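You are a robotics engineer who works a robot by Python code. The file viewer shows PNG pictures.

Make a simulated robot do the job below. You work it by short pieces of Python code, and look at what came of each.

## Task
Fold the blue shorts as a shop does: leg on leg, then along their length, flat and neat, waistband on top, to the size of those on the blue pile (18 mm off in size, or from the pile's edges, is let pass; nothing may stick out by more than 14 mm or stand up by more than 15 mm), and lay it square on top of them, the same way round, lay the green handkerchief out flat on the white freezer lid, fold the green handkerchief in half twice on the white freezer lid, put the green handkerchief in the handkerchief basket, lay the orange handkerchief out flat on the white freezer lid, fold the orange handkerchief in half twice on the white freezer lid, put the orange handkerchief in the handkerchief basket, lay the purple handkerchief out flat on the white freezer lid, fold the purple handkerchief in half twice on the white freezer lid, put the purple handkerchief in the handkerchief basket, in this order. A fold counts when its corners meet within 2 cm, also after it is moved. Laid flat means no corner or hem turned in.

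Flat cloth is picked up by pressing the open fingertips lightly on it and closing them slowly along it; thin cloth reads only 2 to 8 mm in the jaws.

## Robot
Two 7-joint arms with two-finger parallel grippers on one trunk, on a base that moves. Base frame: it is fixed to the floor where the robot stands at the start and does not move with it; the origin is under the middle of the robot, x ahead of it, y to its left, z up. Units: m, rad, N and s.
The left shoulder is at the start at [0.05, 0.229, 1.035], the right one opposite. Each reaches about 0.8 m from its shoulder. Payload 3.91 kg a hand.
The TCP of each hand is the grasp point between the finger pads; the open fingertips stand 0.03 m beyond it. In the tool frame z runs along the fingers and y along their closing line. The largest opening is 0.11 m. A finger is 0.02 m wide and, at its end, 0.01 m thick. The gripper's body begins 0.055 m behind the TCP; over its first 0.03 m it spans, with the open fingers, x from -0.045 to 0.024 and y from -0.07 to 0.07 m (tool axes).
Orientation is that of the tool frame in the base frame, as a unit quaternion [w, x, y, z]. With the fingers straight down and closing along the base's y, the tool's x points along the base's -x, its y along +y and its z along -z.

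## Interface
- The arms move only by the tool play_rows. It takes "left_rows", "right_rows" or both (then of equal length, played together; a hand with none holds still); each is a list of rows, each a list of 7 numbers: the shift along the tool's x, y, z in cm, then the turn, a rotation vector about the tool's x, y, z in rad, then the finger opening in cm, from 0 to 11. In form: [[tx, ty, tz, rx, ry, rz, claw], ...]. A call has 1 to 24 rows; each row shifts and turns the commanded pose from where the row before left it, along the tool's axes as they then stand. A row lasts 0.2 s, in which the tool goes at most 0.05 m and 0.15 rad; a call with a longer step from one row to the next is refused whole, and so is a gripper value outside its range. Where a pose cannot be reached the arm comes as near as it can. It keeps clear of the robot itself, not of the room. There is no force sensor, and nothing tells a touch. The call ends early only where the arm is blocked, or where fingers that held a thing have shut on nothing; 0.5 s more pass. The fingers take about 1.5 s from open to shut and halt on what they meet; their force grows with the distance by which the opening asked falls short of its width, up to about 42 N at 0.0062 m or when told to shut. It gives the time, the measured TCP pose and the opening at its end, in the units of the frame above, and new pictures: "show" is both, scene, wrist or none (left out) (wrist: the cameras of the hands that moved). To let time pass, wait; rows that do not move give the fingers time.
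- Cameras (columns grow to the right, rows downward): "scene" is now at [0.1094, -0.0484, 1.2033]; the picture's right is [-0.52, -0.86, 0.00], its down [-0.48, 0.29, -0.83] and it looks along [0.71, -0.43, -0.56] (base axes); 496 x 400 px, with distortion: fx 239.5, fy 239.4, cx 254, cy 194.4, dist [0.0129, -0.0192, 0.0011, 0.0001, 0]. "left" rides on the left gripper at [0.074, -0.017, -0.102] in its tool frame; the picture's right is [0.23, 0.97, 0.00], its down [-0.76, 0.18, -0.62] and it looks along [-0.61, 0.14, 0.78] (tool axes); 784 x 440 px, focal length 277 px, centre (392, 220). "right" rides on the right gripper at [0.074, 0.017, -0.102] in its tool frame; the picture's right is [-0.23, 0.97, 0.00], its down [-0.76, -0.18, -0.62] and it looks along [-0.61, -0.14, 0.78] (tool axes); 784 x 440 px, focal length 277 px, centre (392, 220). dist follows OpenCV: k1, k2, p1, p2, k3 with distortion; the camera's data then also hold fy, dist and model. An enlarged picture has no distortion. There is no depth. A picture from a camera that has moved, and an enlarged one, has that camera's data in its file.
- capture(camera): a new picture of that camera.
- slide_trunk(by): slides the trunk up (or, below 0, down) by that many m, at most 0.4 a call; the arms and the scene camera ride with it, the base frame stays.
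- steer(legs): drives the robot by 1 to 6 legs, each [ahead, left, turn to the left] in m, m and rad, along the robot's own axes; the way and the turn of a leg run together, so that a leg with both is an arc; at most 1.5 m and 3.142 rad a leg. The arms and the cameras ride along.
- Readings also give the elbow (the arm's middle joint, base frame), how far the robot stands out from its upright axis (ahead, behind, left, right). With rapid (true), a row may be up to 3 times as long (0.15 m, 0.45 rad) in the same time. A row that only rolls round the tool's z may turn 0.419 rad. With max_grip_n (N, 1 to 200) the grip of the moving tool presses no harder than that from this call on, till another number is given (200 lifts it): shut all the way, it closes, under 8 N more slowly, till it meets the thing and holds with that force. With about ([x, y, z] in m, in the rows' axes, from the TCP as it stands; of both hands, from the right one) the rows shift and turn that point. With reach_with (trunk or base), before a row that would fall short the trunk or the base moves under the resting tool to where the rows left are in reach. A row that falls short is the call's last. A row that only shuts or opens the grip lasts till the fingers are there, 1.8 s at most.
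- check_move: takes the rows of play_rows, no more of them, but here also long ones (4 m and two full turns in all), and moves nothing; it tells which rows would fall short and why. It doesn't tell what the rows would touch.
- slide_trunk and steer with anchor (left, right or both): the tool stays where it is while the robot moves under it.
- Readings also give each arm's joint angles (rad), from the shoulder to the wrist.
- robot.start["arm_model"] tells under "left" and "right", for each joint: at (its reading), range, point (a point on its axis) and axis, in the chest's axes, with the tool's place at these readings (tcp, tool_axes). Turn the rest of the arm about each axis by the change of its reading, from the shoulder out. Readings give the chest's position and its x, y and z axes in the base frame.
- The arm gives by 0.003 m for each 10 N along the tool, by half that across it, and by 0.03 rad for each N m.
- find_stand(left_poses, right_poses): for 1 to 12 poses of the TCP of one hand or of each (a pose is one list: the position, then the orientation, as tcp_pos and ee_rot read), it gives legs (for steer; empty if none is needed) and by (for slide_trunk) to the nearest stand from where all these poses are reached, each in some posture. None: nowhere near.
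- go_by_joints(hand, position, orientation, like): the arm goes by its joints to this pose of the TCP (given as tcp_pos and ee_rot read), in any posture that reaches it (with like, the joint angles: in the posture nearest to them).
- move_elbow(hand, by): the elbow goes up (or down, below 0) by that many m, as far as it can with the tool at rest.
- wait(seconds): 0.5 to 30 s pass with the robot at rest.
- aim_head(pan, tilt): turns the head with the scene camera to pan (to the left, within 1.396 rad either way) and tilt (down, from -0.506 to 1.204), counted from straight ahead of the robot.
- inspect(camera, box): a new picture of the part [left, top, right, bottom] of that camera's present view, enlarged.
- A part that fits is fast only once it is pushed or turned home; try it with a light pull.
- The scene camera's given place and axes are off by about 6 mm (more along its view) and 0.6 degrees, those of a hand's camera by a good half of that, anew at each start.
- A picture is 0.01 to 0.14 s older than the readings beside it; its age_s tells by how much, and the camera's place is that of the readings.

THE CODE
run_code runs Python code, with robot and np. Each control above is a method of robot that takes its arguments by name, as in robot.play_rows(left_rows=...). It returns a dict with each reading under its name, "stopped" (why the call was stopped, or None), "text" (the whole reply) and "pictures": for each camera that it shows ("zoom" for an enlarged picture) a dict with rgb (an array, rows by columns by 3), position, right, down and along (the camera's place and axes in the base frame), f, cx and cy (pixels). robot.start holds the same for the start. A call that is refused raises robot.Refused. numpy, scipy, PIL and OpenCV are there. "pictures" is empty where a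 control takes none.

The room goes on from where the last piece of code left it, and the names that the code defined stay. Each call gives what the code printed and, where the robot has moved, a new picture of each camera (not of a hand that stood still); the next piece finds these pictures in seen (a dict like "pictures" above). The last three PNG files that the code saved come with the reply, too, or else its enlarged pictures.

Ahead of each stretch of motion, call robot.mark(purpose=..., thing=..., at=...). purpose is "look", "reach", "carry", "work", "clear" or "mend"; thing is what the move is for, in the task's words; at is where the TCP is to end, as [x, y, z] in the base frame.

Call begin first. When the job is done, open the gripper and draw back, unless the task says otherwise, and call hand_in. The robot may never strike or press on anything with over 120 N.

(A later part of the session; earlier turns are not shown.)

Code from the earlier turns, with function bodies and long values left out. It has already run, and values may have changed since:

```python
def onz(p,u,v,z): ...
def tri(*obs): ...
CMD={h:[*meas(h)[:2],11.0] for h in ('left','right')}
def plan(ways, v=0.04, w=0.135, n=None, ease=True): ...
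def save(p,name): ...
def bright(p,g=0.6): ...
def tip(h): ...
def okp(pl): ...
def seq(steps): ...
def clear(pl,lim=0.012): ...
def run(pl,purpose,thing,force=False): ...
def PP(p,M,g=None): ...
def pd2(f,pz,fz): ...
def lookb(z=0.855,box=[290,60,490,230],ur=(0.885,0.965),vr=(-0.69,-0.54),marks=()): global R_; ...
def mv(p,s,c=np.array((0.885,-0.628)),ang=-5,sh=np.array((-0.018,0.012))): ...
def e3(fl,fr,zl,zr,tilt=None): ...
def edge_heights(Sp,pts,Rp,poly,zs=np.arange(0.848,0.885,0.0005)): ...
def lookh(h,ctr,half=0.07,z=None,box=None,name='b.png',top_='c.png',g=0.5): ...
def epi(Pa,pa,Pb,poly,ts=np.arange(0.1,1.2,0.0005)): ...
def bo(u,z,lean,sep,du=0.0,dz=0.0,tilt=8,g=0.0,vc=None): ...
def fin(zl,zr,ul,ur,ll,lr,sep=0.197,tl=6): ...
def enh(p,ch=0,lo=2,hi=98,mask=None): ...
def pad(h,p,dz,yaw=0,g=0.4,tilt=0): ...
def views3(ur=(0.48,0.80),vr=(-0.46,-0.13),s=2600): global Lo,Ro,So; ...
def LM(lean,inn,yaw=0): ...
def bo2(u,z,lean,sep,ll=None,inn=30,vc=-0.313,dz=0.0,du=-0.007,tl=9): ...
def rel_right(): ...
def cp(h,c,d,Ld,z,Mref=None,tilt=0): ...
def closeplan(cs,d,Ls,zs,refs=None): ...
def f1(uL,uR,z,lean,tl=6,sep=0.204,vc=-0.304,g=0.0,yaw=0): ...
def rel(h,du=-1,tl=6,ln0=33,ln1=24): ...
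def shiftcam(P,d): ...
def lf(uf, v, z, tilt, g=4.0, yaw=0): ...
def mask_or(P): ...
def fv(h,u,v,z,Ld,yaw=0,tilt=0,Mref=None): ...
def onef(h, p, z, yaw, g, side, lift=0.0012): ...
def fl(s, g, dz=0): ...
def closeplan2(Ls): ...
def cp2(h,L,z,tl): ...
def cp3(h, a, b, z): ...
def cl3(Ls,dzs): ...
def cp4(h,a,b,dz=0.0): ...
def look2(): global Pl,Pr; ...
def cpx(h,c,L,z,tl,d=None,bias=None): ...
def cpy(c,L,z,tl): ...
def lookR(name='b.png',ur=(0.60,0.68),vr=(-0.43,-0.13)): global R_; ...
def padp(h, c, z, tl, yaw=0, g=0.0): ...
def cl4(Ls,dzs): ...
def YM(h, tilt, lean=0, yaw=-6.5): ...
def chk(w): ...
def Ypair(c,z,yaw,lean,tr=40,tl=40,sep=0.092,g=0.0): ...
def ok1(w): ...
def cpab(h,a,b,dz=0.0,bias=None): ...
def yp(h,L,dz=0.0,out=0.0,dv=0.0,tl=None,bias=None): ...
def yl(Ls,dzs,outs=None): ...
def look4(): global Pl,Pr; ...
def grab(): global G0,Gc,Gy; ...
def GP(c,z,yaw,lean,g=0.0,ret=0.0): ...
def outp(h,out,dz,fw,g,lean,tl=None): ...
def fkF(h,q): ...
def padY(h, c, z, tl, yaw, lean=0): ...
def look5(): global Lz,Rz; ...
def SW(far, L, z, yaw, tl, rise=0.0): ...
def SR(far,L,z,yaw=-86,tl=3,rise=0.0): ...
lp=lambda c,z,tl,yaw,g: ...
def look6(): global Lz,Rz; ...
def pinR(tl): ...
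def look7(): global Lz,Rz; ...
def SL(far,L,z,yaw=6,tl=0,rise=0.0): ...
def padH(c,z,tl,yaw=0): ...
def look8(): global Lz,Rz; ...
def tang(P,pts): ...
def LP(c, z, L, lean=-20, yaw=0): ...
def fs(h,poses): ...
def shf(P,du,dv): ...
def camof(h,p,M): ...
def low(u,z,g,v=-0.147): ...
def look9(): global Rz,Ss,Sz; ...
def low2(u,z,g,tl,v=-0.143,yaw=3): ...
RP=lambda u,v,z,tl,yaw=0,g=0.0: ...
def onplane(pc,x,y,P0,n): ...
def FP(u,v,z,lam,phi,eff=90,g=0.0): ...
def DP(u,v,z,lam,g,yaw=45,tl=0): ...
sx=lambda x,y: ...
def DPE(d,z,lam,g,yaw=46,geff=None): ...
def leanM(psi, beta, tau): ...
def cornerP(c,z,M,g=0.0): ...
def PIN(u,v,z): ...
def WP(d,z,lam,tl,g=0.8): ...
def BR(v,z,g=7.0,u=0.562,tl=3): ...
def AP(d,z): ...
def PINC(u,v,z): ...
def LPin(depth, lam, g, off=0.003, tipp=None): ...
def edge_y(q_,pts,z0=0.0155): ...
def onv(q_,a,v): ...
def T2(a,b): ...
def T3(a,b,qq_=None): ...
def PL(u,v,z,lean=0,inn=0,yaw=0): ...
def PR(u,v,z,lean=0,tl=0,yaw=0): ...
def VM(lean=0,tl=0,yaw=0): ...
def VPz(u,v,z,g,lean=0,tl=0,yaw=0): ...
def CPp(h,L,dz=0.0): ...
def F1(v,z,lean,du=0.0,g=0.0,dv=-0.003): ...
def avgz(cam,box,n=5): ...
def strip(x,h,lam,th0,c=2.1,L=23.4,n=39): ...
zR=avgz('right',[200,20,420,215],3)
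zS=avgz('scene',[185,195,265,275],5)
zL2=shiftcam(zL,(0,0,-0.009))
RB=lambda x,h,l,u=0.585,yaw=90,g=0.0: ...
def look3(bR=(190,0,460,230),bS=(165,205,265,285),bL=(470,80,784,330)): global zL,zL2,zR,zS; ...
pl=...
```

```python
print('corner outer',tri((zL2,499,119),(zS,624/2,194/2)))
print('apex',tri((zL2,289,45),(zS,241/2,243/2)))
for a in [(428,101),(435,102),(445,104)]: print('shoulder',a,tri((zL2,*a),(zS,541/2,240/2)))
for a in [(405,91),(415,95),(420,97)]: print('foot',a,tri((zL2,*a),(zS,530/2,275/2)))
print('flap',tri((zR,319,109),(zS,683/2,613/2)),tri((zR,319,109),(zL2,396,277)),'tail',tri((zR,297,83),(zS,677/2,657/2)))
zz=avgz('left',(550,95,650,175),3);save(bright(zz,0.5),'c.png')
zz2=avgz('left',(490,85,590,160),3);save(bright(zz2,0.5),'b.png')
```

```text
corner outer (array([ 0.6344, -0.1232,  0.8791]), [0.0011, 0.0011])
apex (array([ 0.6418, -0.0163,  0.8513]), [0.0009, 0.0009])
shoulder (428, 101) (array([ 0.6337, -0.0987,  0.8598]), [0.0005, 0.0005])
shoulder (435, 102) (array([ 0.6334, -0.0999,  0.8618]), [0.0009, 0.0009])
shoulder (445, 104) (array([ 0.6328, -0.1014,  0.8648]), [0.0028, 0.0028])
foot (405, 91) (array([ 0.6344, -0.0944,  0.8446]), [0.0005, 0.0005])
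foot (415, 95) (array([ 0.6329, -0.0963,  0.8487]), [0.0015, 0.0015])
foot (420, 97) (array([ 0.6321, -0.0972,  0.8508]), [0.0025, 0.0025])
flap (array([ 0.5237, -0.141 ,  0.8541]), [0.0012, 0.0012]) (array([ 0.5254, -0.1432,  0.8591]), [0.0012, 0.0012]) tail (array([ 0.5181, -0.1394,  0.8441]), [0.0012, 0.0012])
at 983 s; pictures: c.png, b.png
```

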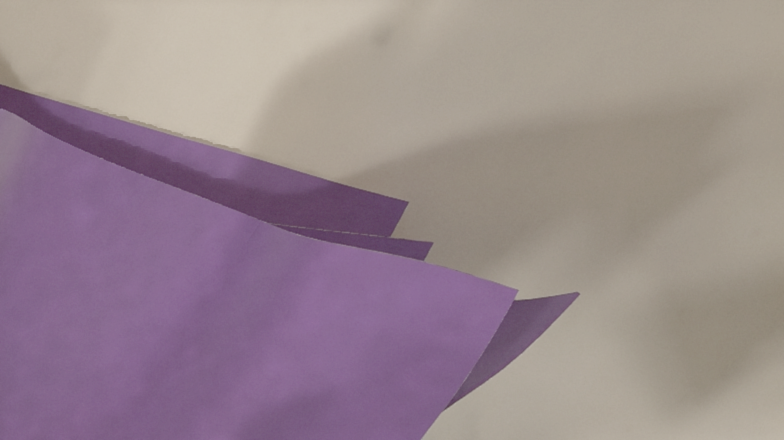

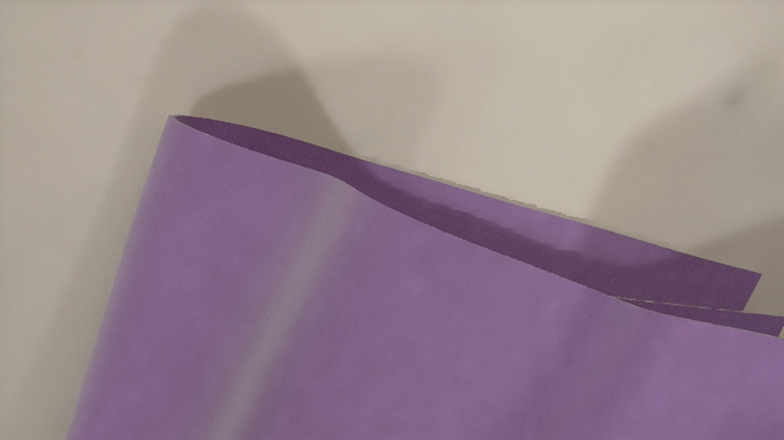

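```python
M35=LM(0,35,0);print(M35)
LQ=lambda u,v,z,inn=35,g=0.0,lean=0:PP((u,v,z),LM(lean,inn,0),g)
pl=plan({'right':[RB(1.5,4.4,40,0.586,99),RB(3.0,7.2,35,0.588,99),RB(5.0,8.6,31,0.590,99)],'left':[LQ(0.602,0.055,0.96,12,2.2),LQ(0.617,0.015,0.93,27,0.8),LQ(0.626,-0.018,0.903,36,0.0)]},v=0.016,w=0.08)
print(okp(pl),clear(pl),len(pl['left']))
pl2={'left':list(pl['left'])+[LQ(0.626,-0.02,0.86,36)],'right':list(pl['right'])+[pl['right'][-1]]};print(okp(pl2),clear(pl2))
```

```text
[[ 1.      0.      0.    ]
 [ 0.     -0.8192 -0.5736]
 [ 0.      0.5736 -0.8192]]
ok {'hands': 0.027} 10
ok {'hands': 0.027}
at 983 s; pictures: scene
```

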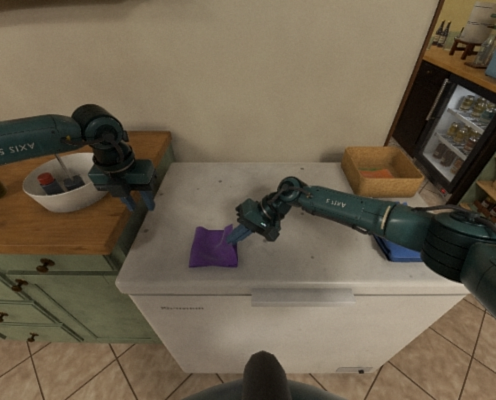

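```python
run(pl,'work','purple handkerchief')
look3(bR=(170,0,500,250),bS=(165,205,265,285),bL=(250,40,560,260))
```

```text
ok 10 {'hands': 0.027}
right pos [ 0.5924 -0.0928  0.9588] err mm [-0.   0.5  0.1] rot err 0.004 gap 0.002 q [1.408, 0.094, -1.644, 1.045, -1.239, 1.049, -2.484] elb [ 0.4212 -0.4209  1.1711]
left pos [0.626 0.    0.927] err mm [ 0.   0.4 -0.3] rot err 0.004 gap 0.0 q [1.318, 0.695, -1.604, 1.166, -1.049, 1.082, 0.253] elb [0.3621 0.2314 1.1591]
base [ 0.0684 -0.1811] -0.007 chest z 1.2219 out [0.66, 0.3, 0.47, 0.3] t 985.9
at 986 s; pictures: scene, right, left, b.png, a.png, c.png
```

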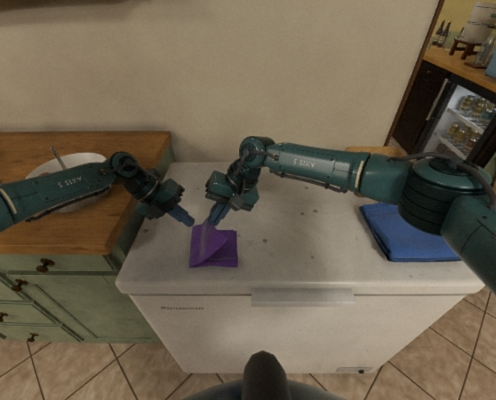

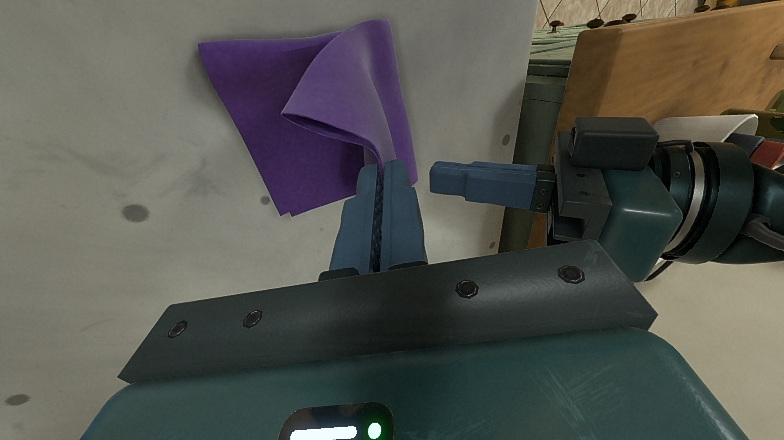

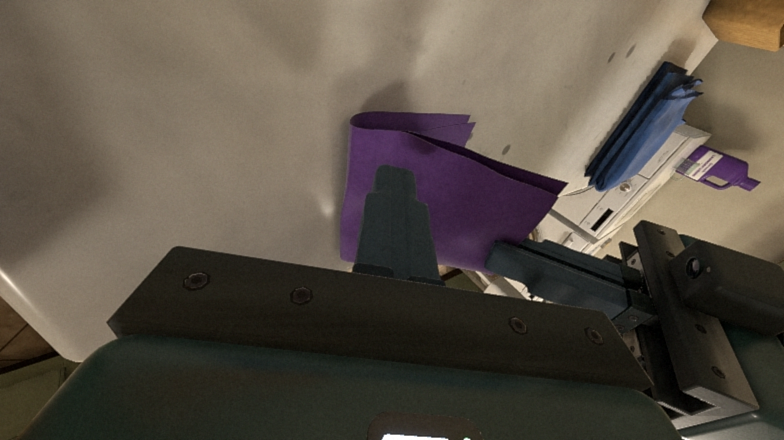

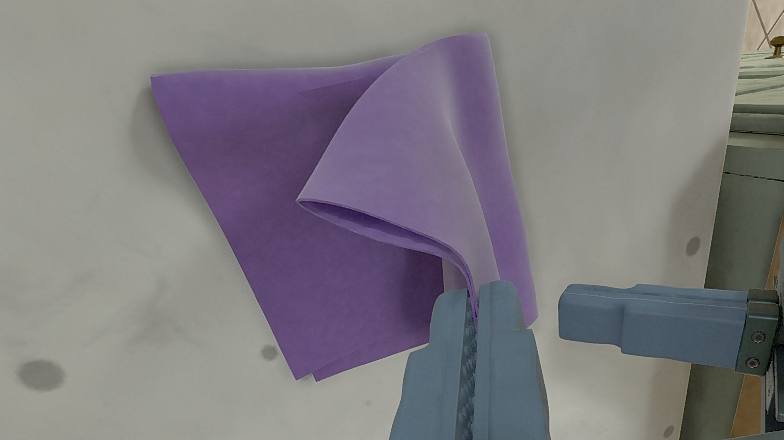

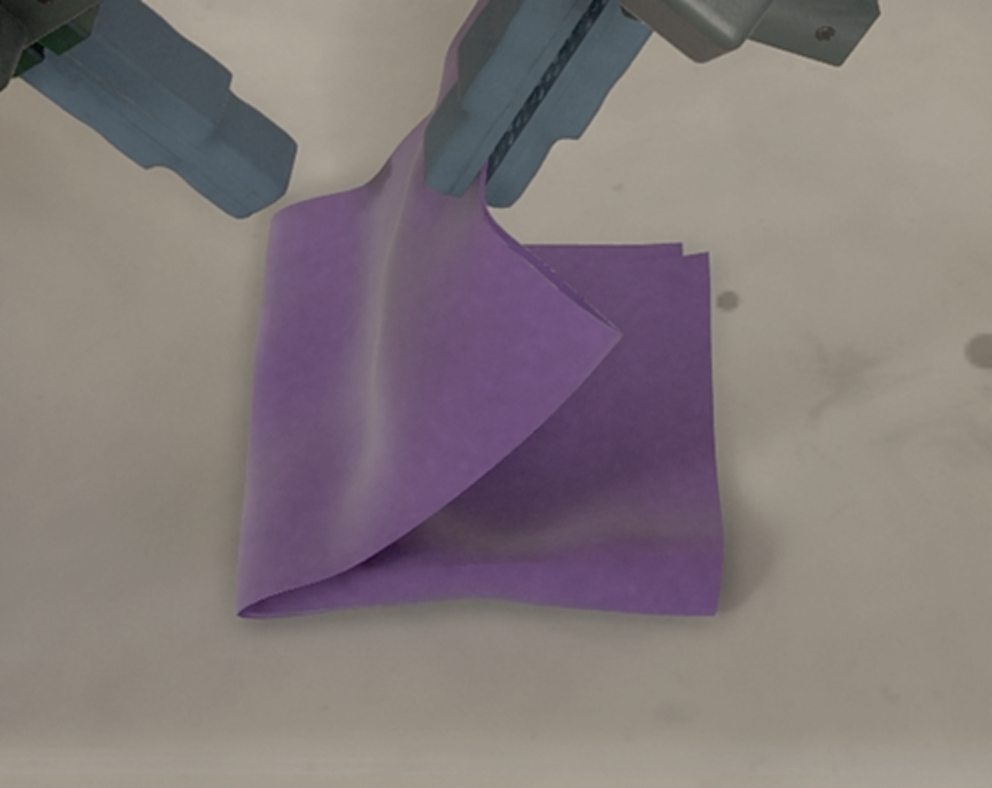

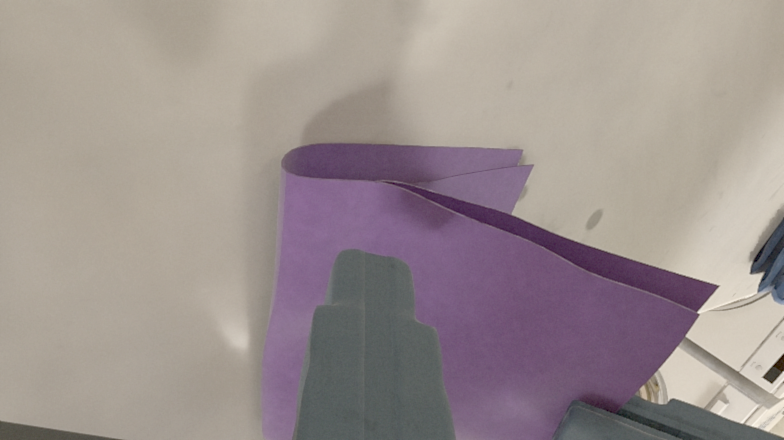

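```python
print('apex',tri((zL2,282,164),(zS,273/2,215/2)),tri((zL2,282,164),(zR,537,316)))
print('tail',onz(zL2,523,150,0.848),onz(zL2,534,165,0.850))
pts=[(523,150),(420,146),(340,143),(305,145),(290,152),(282,164),(288,174),(310,178),(345,179),(380,181),(420,193),(470,215),(530,240),(590,272),(650,292),(699,315)]
for uu in (0.638,0.641):
    X=np.array([onplane(zL2,*a,np.array([uu,0,0]),np.array([1.,0,0])) for a in pts]);s_=np.r_[0,np.cumsum(np.linalg.norm(np.diff(X,axis=0),axis=1))]
    print(uu);print(np.c_[X[:,1:],s_].round(4))
print('inner edge low',[onz(zL2,*a,0.850).round(3) for a in [(534,165),(480,171),(425,182)]])
```

```text
apex (array([ 0.6432, -0.0082,  0.8563]), [0.0018, 0.0018]) (array([ 0.6434, -0.008 ,  0.8577]), [0.0016, 0.0016])
tail [ 0.6437 -0.1274  0.848 ] [ 0.638  -0.1361  0.85  ]
0.638
[[-0.1466  0.8344  0.    ]
 [-0.0878  0.8294  0.059 ]
 [-0.0512  0.8263  0.0957]
 [-0.0355  0.828   0.1116]
 [-0.0263  0.8337  0.1223]
 [-0.0184  0.8426  0.1343]
 [-0.0165  0.8497  0.1417]
 [-0.0223  0.853   0.1483]
 [-0.0342  0.8548  0.1604]
 [-0.0464  0.8573  0.1729]
 [-0.0558  0.8672  0.1864]
 [-0.0633  0.8836  0.2045]
 [-0.0727  0.9015  0.2247]
 [-0.0774  0.9215  0.2452]
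 [-0.0888  0.9354  0.2632]
 [-0.0937  0.9488  0.2775]]
0.641
[[-0.1364  0.8416  0.    ]
 [-0.0804  0.8368  0.0563]
 [-0.0455  0.8338  0.0913]
 [-0.0305  0.8355  0.1064]
 [-0.0217  0.8409  0.1167]
 [-0.0141  0.8494  0.1281]
 [-0.0123  0.8562  0.1351]
 [-0.0179  0.8593  0.1415]
 [-0.0292  0.861   0.153 ]
 [-0.0409  0.8634  0.1649]
 [-0.0498  0.8728  0.1778]
 [-0.057   0.8885  0.195 ]
 [-0.0659  0.9056  0.2143]
 [-0.0704  0.9246  0.2339]
 [-0.0813  0.9379  0.2511]
 [-0.086   0.9506  0.2646]]
inner edge low [array([ 0.638, -0.136,  0.85 ]), array([ 0.636, -0.103,  0.85 ]), array([ 0.633, -0.075,  0.85 ])]
at 986 s; pictures: none, as the robot has not moved
```

```python
pl=plan({'left':[LQ(0.621,-0.0235,0.880,36),LQ(0.619,-0.0225,0.8605,36)]},v=0.012,w=0.08)
run(pl,'work','purple handkerchief')
look3(bR=(170,0,500,250),bS=(165,205,265,285),bL=(250,40,620,290))
```

```text
ok 4 {'hands': 0.033}
left pos [ 0.6188 -0.0043  0.8849] err mm [-0.2  0.6  0.1] rot err 0.004 gap 0.0 q [1.257, 0.667, -1.641, 1.127, -1.03, 1.009, 0.197] elb [0.3624 0.224  1.1421]
base [ 0.0684 -0.1811] -0.007 chest z 1.2217 out [0.65, 0.3, 0.47, 0.3] t 987.2
at 987 s; pictures: scene, left, b.png, a.png, c.png
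```

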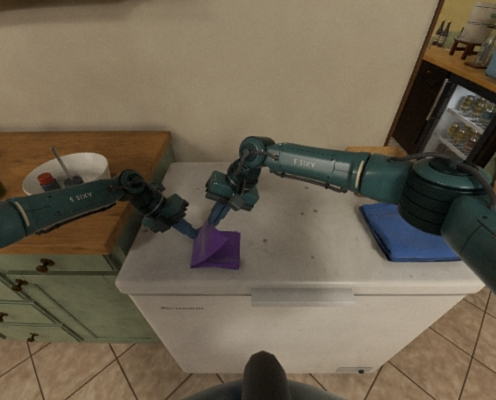

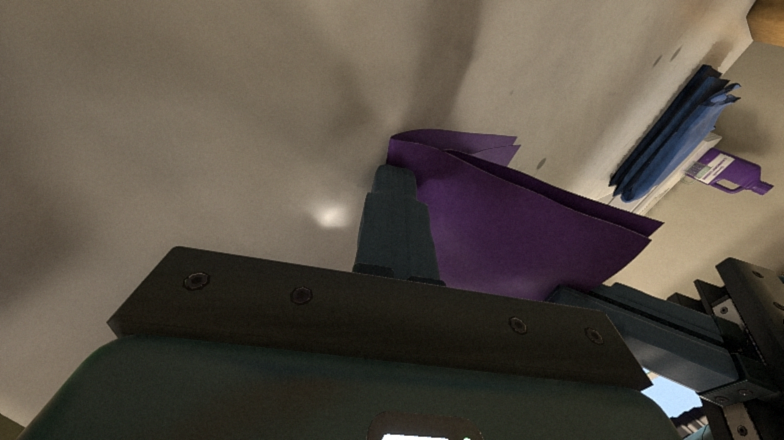

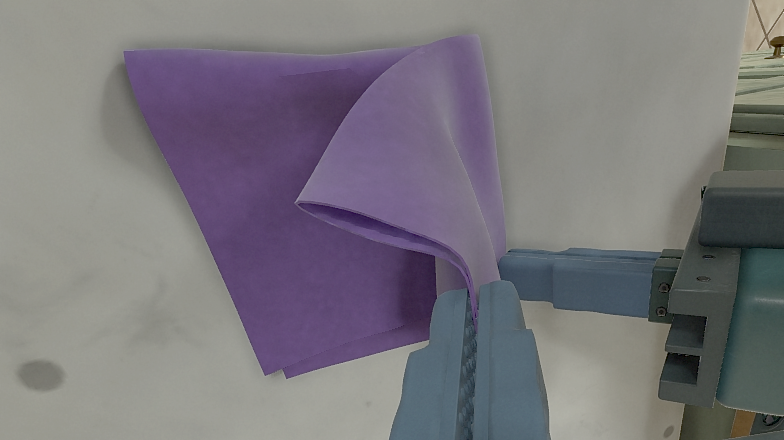

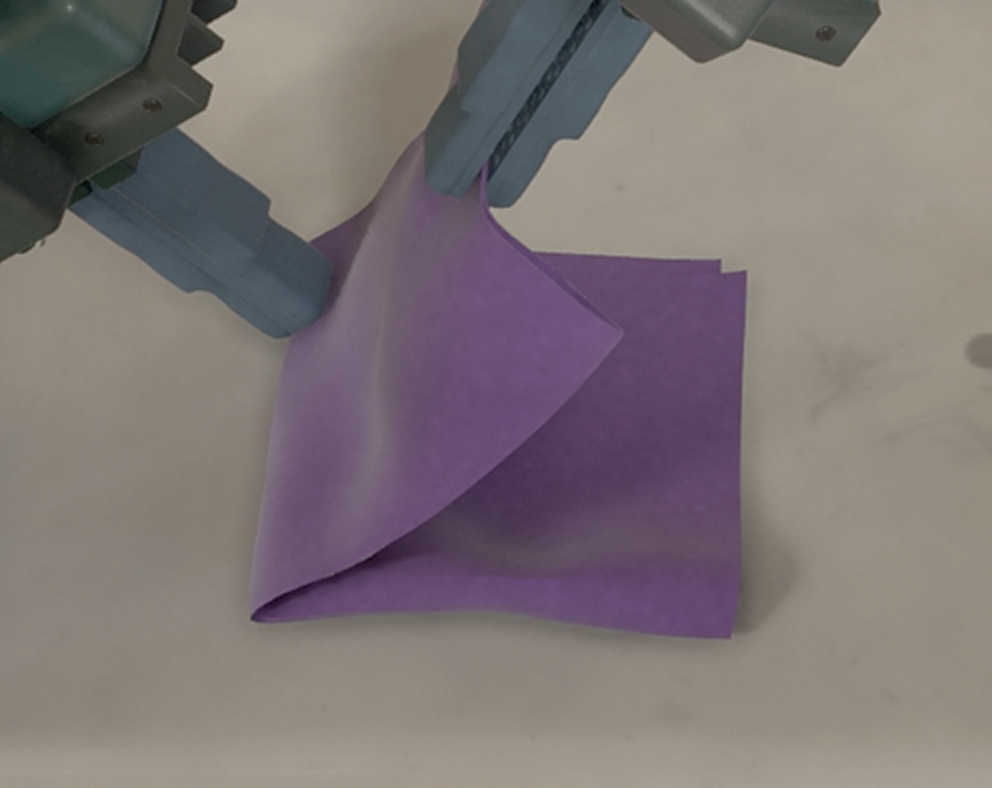

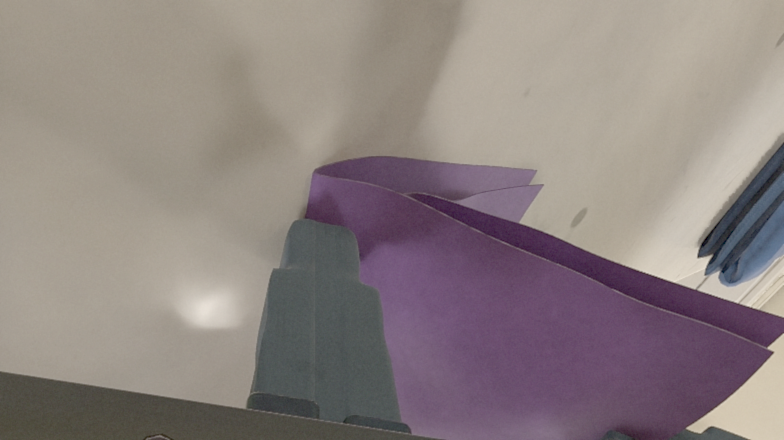

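```python
print('tails',onz(zR,124,52,0.852),onz(zR,265,375,0.851),onz(zR,287,378,0.849))
print('left view',onz(zL2,537,171,0.848),onz(zL2,543,185,0.850))
print('near bend',tri((zR,477,35),(zS,251/2,617/2)))
for z_ in (0.850,0.854,0.858): print('apex',onz(zL2,313,173,z_))
print('low edge',[onz(zL2,*a,0.848).round(3) for a in [(537,171),(450,163),(380,156),(340,162)]])
```

```text
tails [ 0.5139 -0.1432  0.852 ] [ 0.628  -0.1423  0.851 ] [ 0.6337 -0.1345  0.849 ]
left view [ 0.6367 -0.1395  0.848 ] [ 0.6307 -0.1471  0.85  ]
near bend (array([ 0.5173, -0.0218,  0.8454]), [0.001, 0.001])
apex [ 0.6441 -0.0153  0.85  ]
apex [ 0.6462 -0.0119  0.854 ]
apex [ 0.6483 -0.0085  0.858 ]
low edge [array([ 0.637, -0.139,  0.848]), array([ 0.643, -0.077,  0.848]), array([ 0.647, -0.041,  0.848]), array([ 0.646, -0.026,  0.848])]
at 987 s; pictures: none, as the robot has not moved
```

```python
pl=plan({'right':[RB(3.3,7.0,35,0.586,97),RB(2.1,5.0,39,0.583,95),RB(1.3,3.2,43,0.581,94),RB(0.9,1.9,46,0.579,93)]},v=0.013,w=0.07)
run(pl,'work','purple handkerchief')
look3(bR=(190,0,520,260),bS=(175,205,265,280),bL=(320,60,620,260))
```

```text
ok 7 {'hands': 0.043}
right pos [ 0.5802 -0.1401  0.8871] err mm [0.1 0.4 0.3] rot err 0.006 gap 0.002 q [1.147, 0.319, -1.541, 1.176, -1.183, 0.81, -2.683] elb [ 0.3891 -0.4891  1.0991]
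base [ 0.0685 -0.1812] -0.007 chest z 1.2217 out [0.65, 0.3, 0.47, 0.37] t 989.1
at 989 s; pictures: scene, right, b.png, a.png, c.png
```

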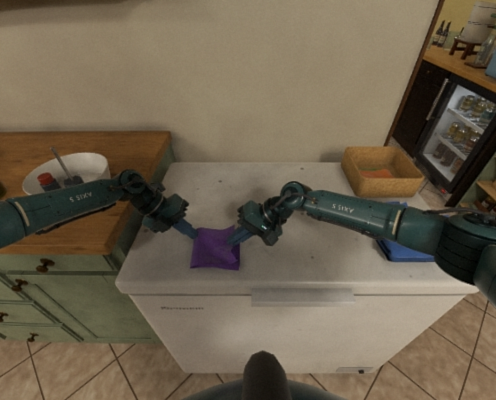

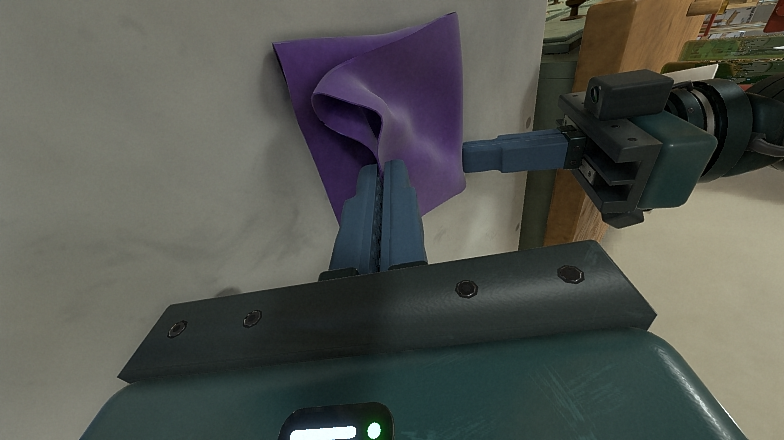

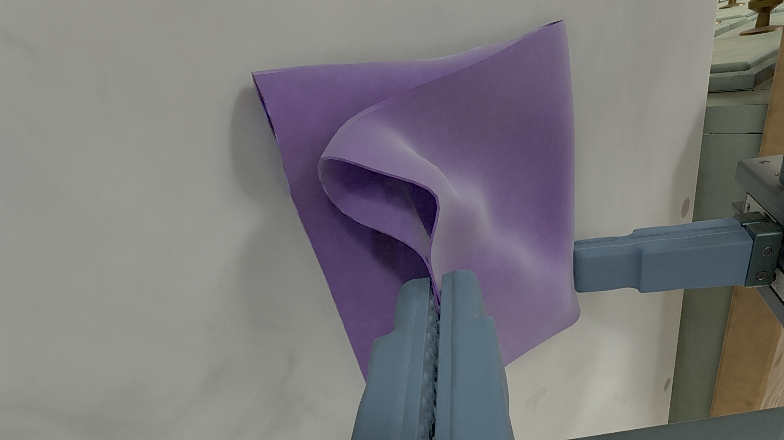

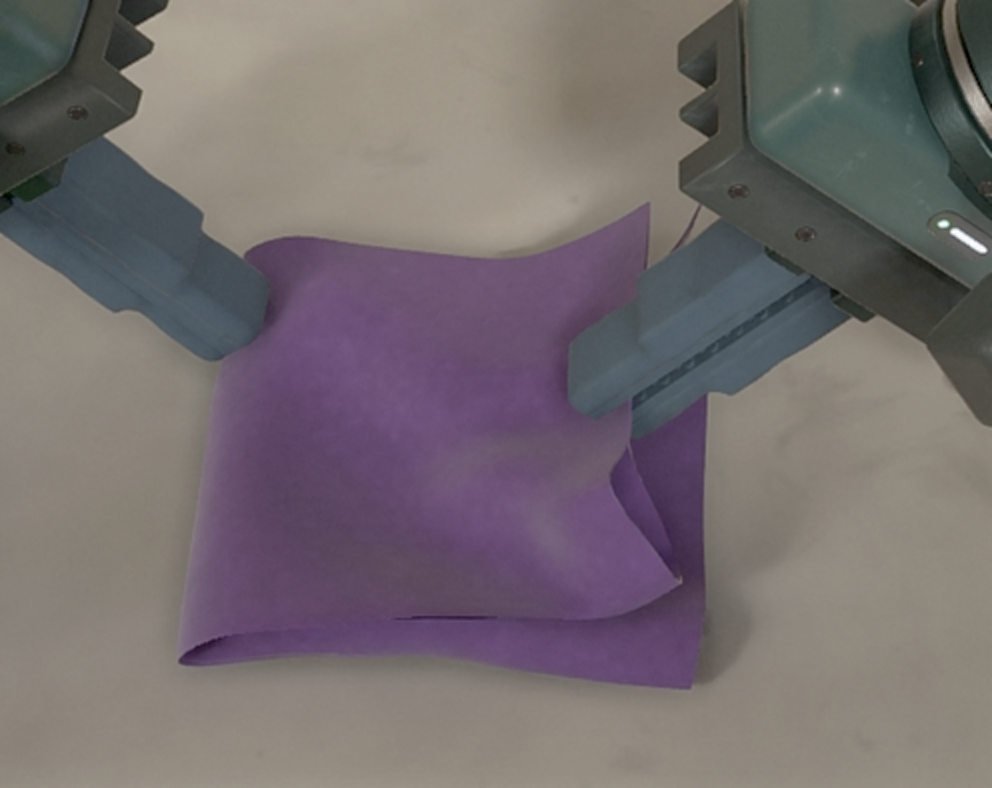

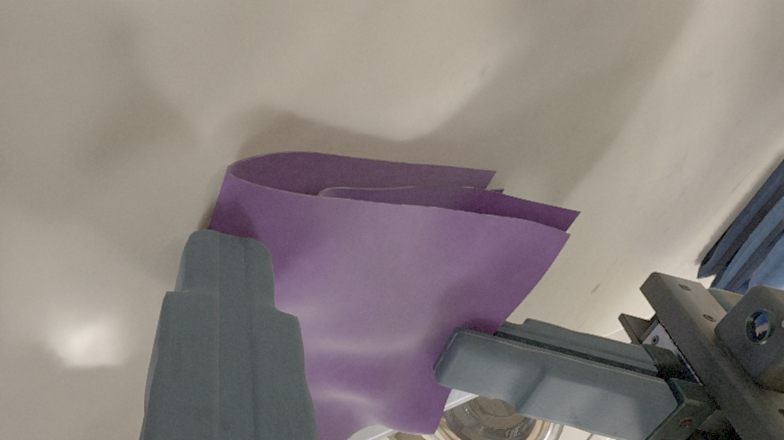

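```python
print('near top',tri((zR,321,160),(zS,682/2,580/2)),'tail',tri((zR,252,72),(zS,691/2,687/2)),onz(zR,252,72,0.851))
print('hem kink',tri((zR,438,197),(zS,610/2,477/2)))
print('near bend',tri((zR,563,21),(zS,179/2,660/2)))
print('edge',tri((zR,352,117),(zS,600/2,618/2)))
print('far top outer',tri((zL2,570,235),(zS,649/2,203/2)),'inner',tri((zL2,580,211),(zS,700/2,205/2)))
print('far tails',onz(zL2,495,171,0.848),onz(zL2,503,190,0.850))
```

```text
near top (array([ 0.5296, -0.1409,  0.8591]), [0.0013, 0.0013]) tail (array([ 0.5096, -0.1431,  0.8448]), [0.0013, 0.0013]) [ 0.5102 -0.1448  0.851 ]
hem kink (array([ 0.5427, -0.1249,  0.8814]), [0.0007, 0.0007])
near bend (array([ 0.5157, -0.0223,  0.8495]), [0.0018, 0.0018])
edge (array([ 0.5247, -0.1216,  0.8496]), [0.0004, 0.0004])
far top outer (array([ 0.6307, -0.1306,  0.8818]), [0.0026, 0.0026]) inner (array([ 0.6347, -0.1435,  0.8762]), [0.0024, 0.0024])
far tails [ 0.6362 -0.139   0.848 ] [ 0.6295 -0.1476  0.85  ]
at 989 s; pictures: none, as the robot has not moved
```

```python
pl=plan({'right':[RB(1.3,3.5,44,0.578,95),RB(1.8,4.7,43,0.570,97)]},v=0.011,w=0.07)
run(pl,'work','purple handkerchief')
look3(bR=(190,0,520,260),bS=(175,205,265,280),bL=(320,60,620,260))
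```

```text
ok 3 {'hands': 0.073}
right pos [ 0.5725 -0.1299  0.9163] err mm [0.  0.4 0.4] rot err 0.003 gap 0.002 q [1.243, 0.298, -1.59, 1.213, -1.175, 0.876, -2.63] elb [ 0.4007 -0.483   1.125 ]
base [ 0.0684 -0.1811] -0.007 chest z 1.222 out [0.65, 0.3, 0.47, 0.36] t 990.2
at 990 s; pictures: scene, right, b.png, a.png, c.png
```

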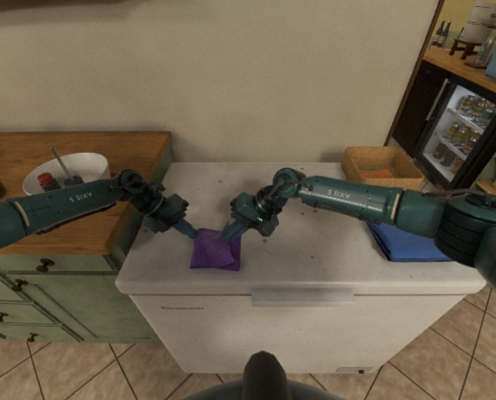

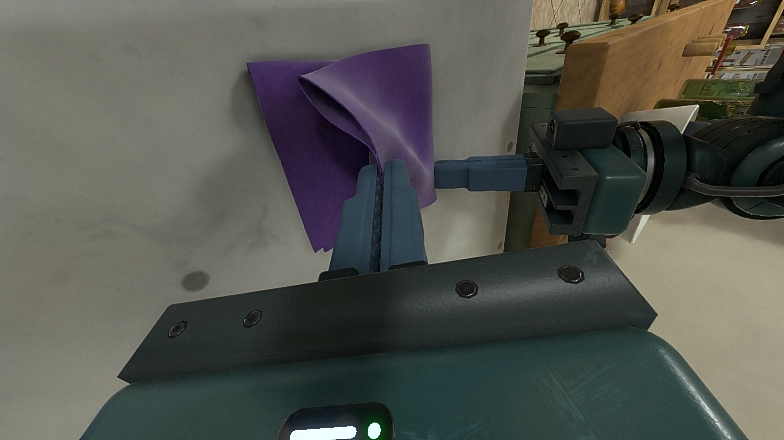

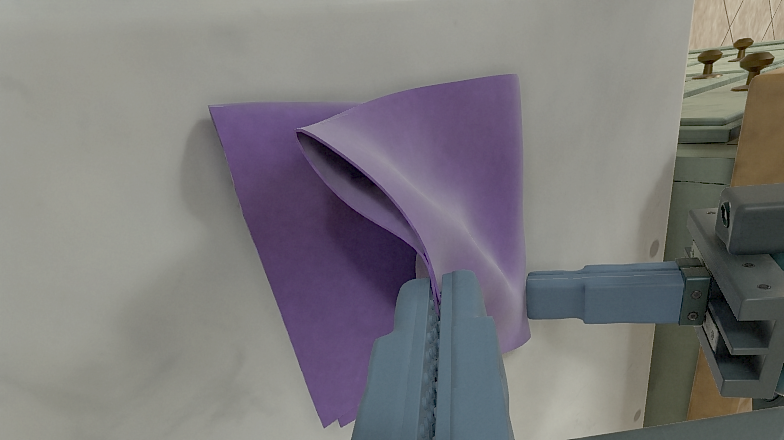

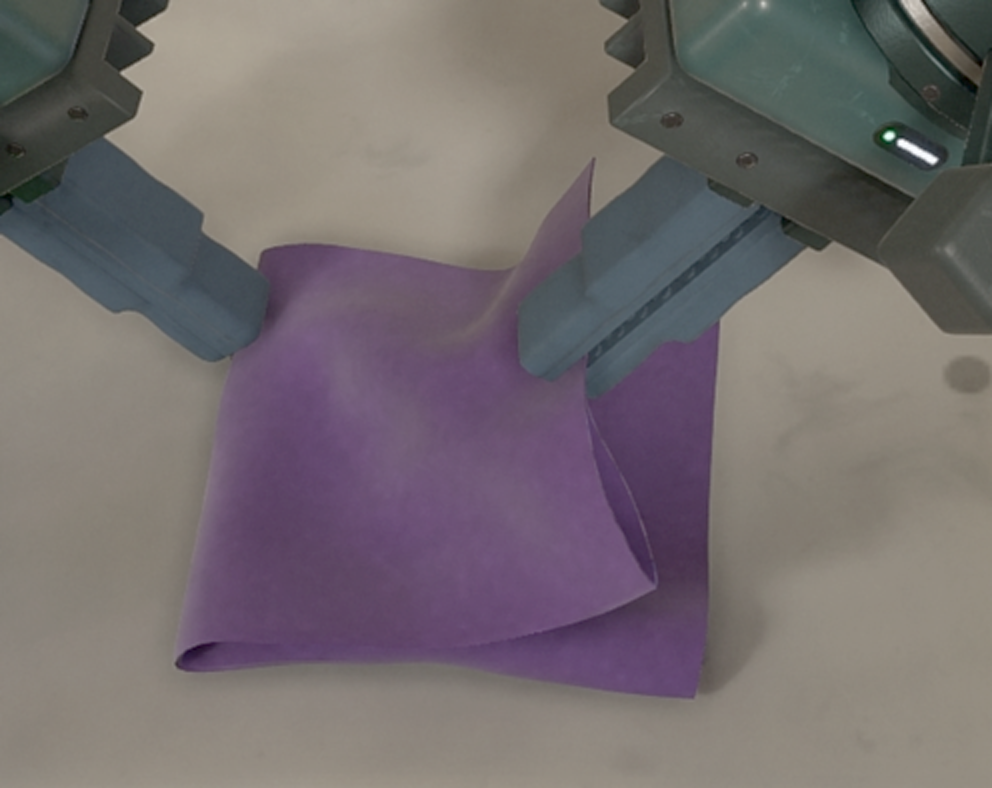

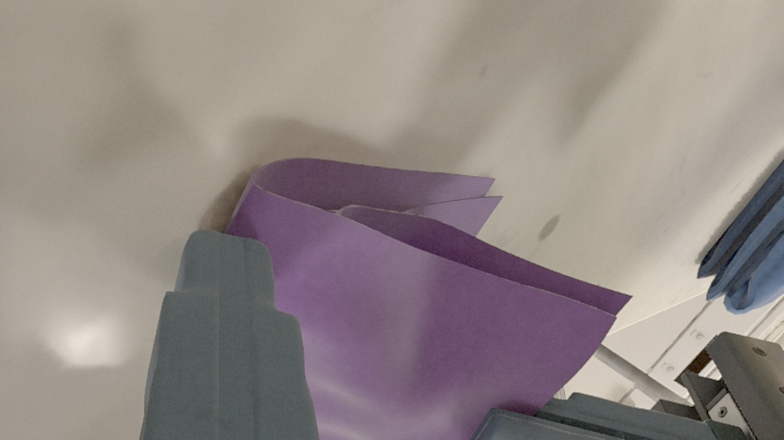

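```python
print('near top',tri((zR,297,130),(zS,657/2,587/2)),'tail',tri((zR,209,106),(zS,695/2,697/2)),onz(zR,209,106,0.851))
print('near bend',tri((zR,517,75),(zS,175/2,665/2)))
print('far bend',tri((zL2,252,182),(zS,261/2,255/2)))
print('far top outer',tri((zL2,616,316),(zS,594/2,158/2)))
print('far tails',onz(zL2,495,179,0.848),onz(zL2,502,197,0.850),onz(zR,323,428,0.850),onz(zR,340,427,0.848))
```

```text
near top (array([ 0.5152, -0.136 ,  0.8786]), [0.0019, 0.0019]) tail (array([ 0.5077, -0.1437,  0.8435]), [0.0015, 0.0015]) [ 0.5082 -0.1445  0.851 ]
near bend (array([ 0.5142, -0.0214,  0.8502]), [0.0021, 0.0021])
far bend (array([ 0.64  , -0.0233,  0.8504]), [0.0027, 0.0027])
far top outer (array([ 0.6221, -0.1185,  0.9086]), [0.0024, 0.0024])
far tails [ 0.6332 -0.1418  0.848 ] [ 0.6267 -0.1496  0.85  ] [ 0.6226 -0.1466  0.85  ] [ 0.6282 -0.1392  0.848 ]
at 990 s; pictures: none, as the robot has not moved
```

```python
pl=plan({'right':[RB(0.9,3.7,44,0.569,97),RB(0.6,2.7,45,0.570,96),RB(0.6,1.8,46,0.574,95)]},v=0.007,w=0.07)
run(pl,'work','purple handkerchief')
look3(bR=(190,0,520,260),bS=(175,205,265,280),bL=(320,60,620,260))
```

```text
ok 6 {'hands': 0.076}
right pos [ 0.5761 -0.1427  0.886 ] err mm [0.2 0.8 0.2] rot err 0.007 gap 0.002 q [1.154, 0.321, -1.555, 1.171, -1.154, 0.831, -2.726] elb [ 0.3903 -0.4897  1.1009]
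base [ 0.0684 -0.1811] -0.007 chest z 1.222 out [0.65, 0.3, 0.47, 0.37] t 991.9
at 992 s; pictures: scene, right, b.png, a.png, c.png
```

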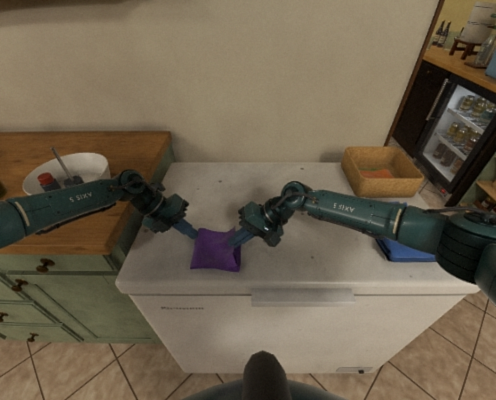

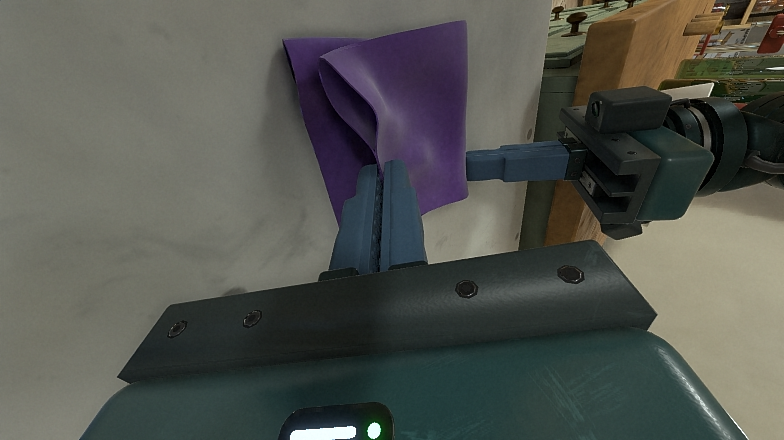

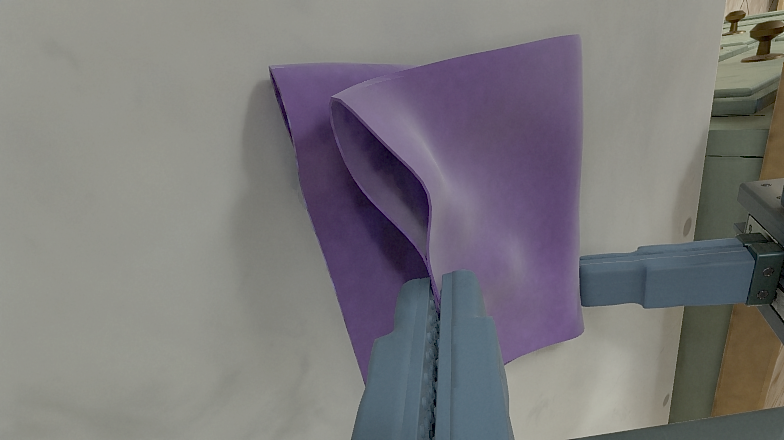

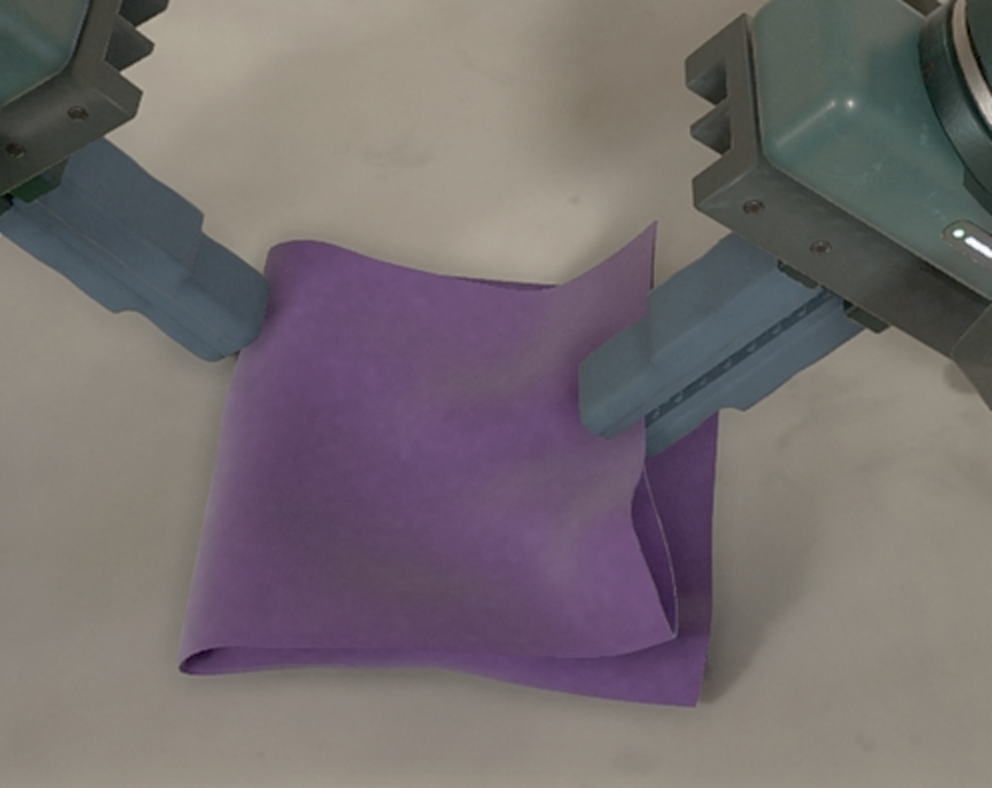

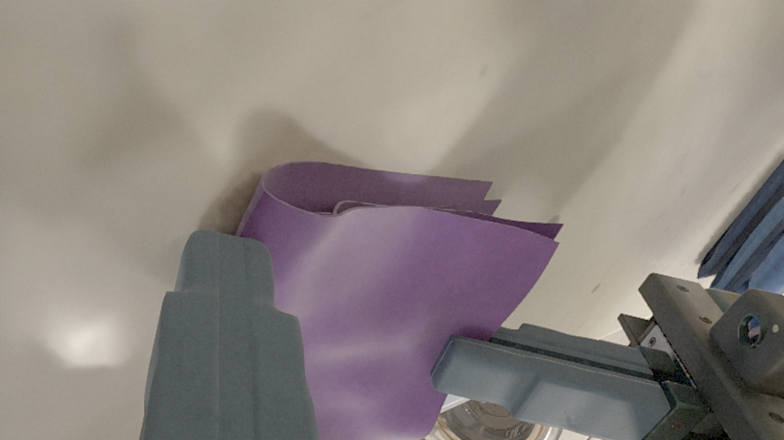

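```python
print('near top',tri((zR,331,98),(zS,677/2,636/2)),'tail',tri((zR,270,66),(zS,696/2,706/2)),onz(zR,270,66,0.851))
print('near bend',tri((zR,578,36),(zS,179/2,668/2)))
print('hem kink',tri((zR,428,195),(zS,631/2,510/2)))
print('far bend',tri((zL2,262,182),(zS,270/2,250/2)))
print('far top outer',tri((zL2,559,243),(zS,656/2,221/2)))
print('far tails',onz(zL2,492,182,0.848),onz(zL2,501,201,0.850))
for z_ in (0.868,0.873,0.878): print(onz(zL2,563,224,z_))
```

```text
near top (array([ 0.5133, -0.1404,  0.8614]), [0.0015, 0.0015]) tail (array([ 0.5049, -0.1443,  0.8448]), [0.0015, 0.0015]) [ 0.5059 -0.146   0.851 ]
near bend (array([ 0.5127, -0.0231,  0.8513]), [0.0019, 0.0019])
hem kink (array([ 0.5373, -0.1296,  0.8769]), [0.0012, 0.0012])
far bend (array([ 0.6406, -0.0255,  0.8516]), [0.0024, 0.0024])
far top outer (array([ 0.6264, -0.1325,  0.8797]), [0.0025, 0.0025])
far tails [ 0.632 -0.141  0.848] [ 0.6249 -0.1507  0.85  ]
[ 0.6238 -0.1663  0.868 ]
[ 0.6283 -0.1515  0.873 ]
[ 0.6328 -0.1366  0.878 ]
at 992 s; pictures: none, as the robot has not moved
```

```python
p0,M0,_=CMD['right'];print(M0[:,1])
yv=M0[:,1]*np.sign(M0[2,1])
w1=(p0+yv*0.003,M0,0.9);w2=(p0+yv*0.008+np.array([0,-0.002,0]),M0,2.0)
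L0=tuple(CMD['left'])
pl=seq([({'right':[w1,w2],'left':[L0,L0]},dict(n=3)),
 ({'right':[(w2[0]+np.array([0,-0.018,0.003]),M0,2.2),RP(0.572,-0.17,0.895,44,92,2.6),RP(0.565,-0.185,0.915,42,86,3.0)],'left':[L0,LQ(0.617,-0.008,0.885,33,0.5),LQ(0.605,0.0,0.94,18,2.5)]},dict(v=0.014,w=0.1))])
run(pl,'clear','purple handkerchief')
look3(bR=(260,0,580,240),bS=(180,215,255,280),bL=(300,60,640,300))
```

```text
[-0.0605  0.692   0.7193]
ok 12 {'hands': 0.081}
right pos [ 0.564  -0.2035  0.9368] err mm [ 0.4  1.5 -0.5] rot err 0.003 gap 0.0287 q [1.29, 0.572, -1.623, 1.524, -1.297, 0.763, -2.354] elb [ 0.375  -0.5616  1.1459]
left pos [0.6046 0.0098 0.9681] err mm [-0.4  0.5 -0.4] rot err 0.005 gap 0.0252 q [1.552, 0.724, -1.778, 1.405, -1.286, 1.157, 0.602] elb [0.3639 0.2385 1.2129]
base [ 0.0684 -0.1811] -0.007 chest z 1.222 out [0.64, 0.3, 0.49, 0.44] t 994.8
at 995 s; pictures: scene, right, left, b.png, a.png, c.png
```

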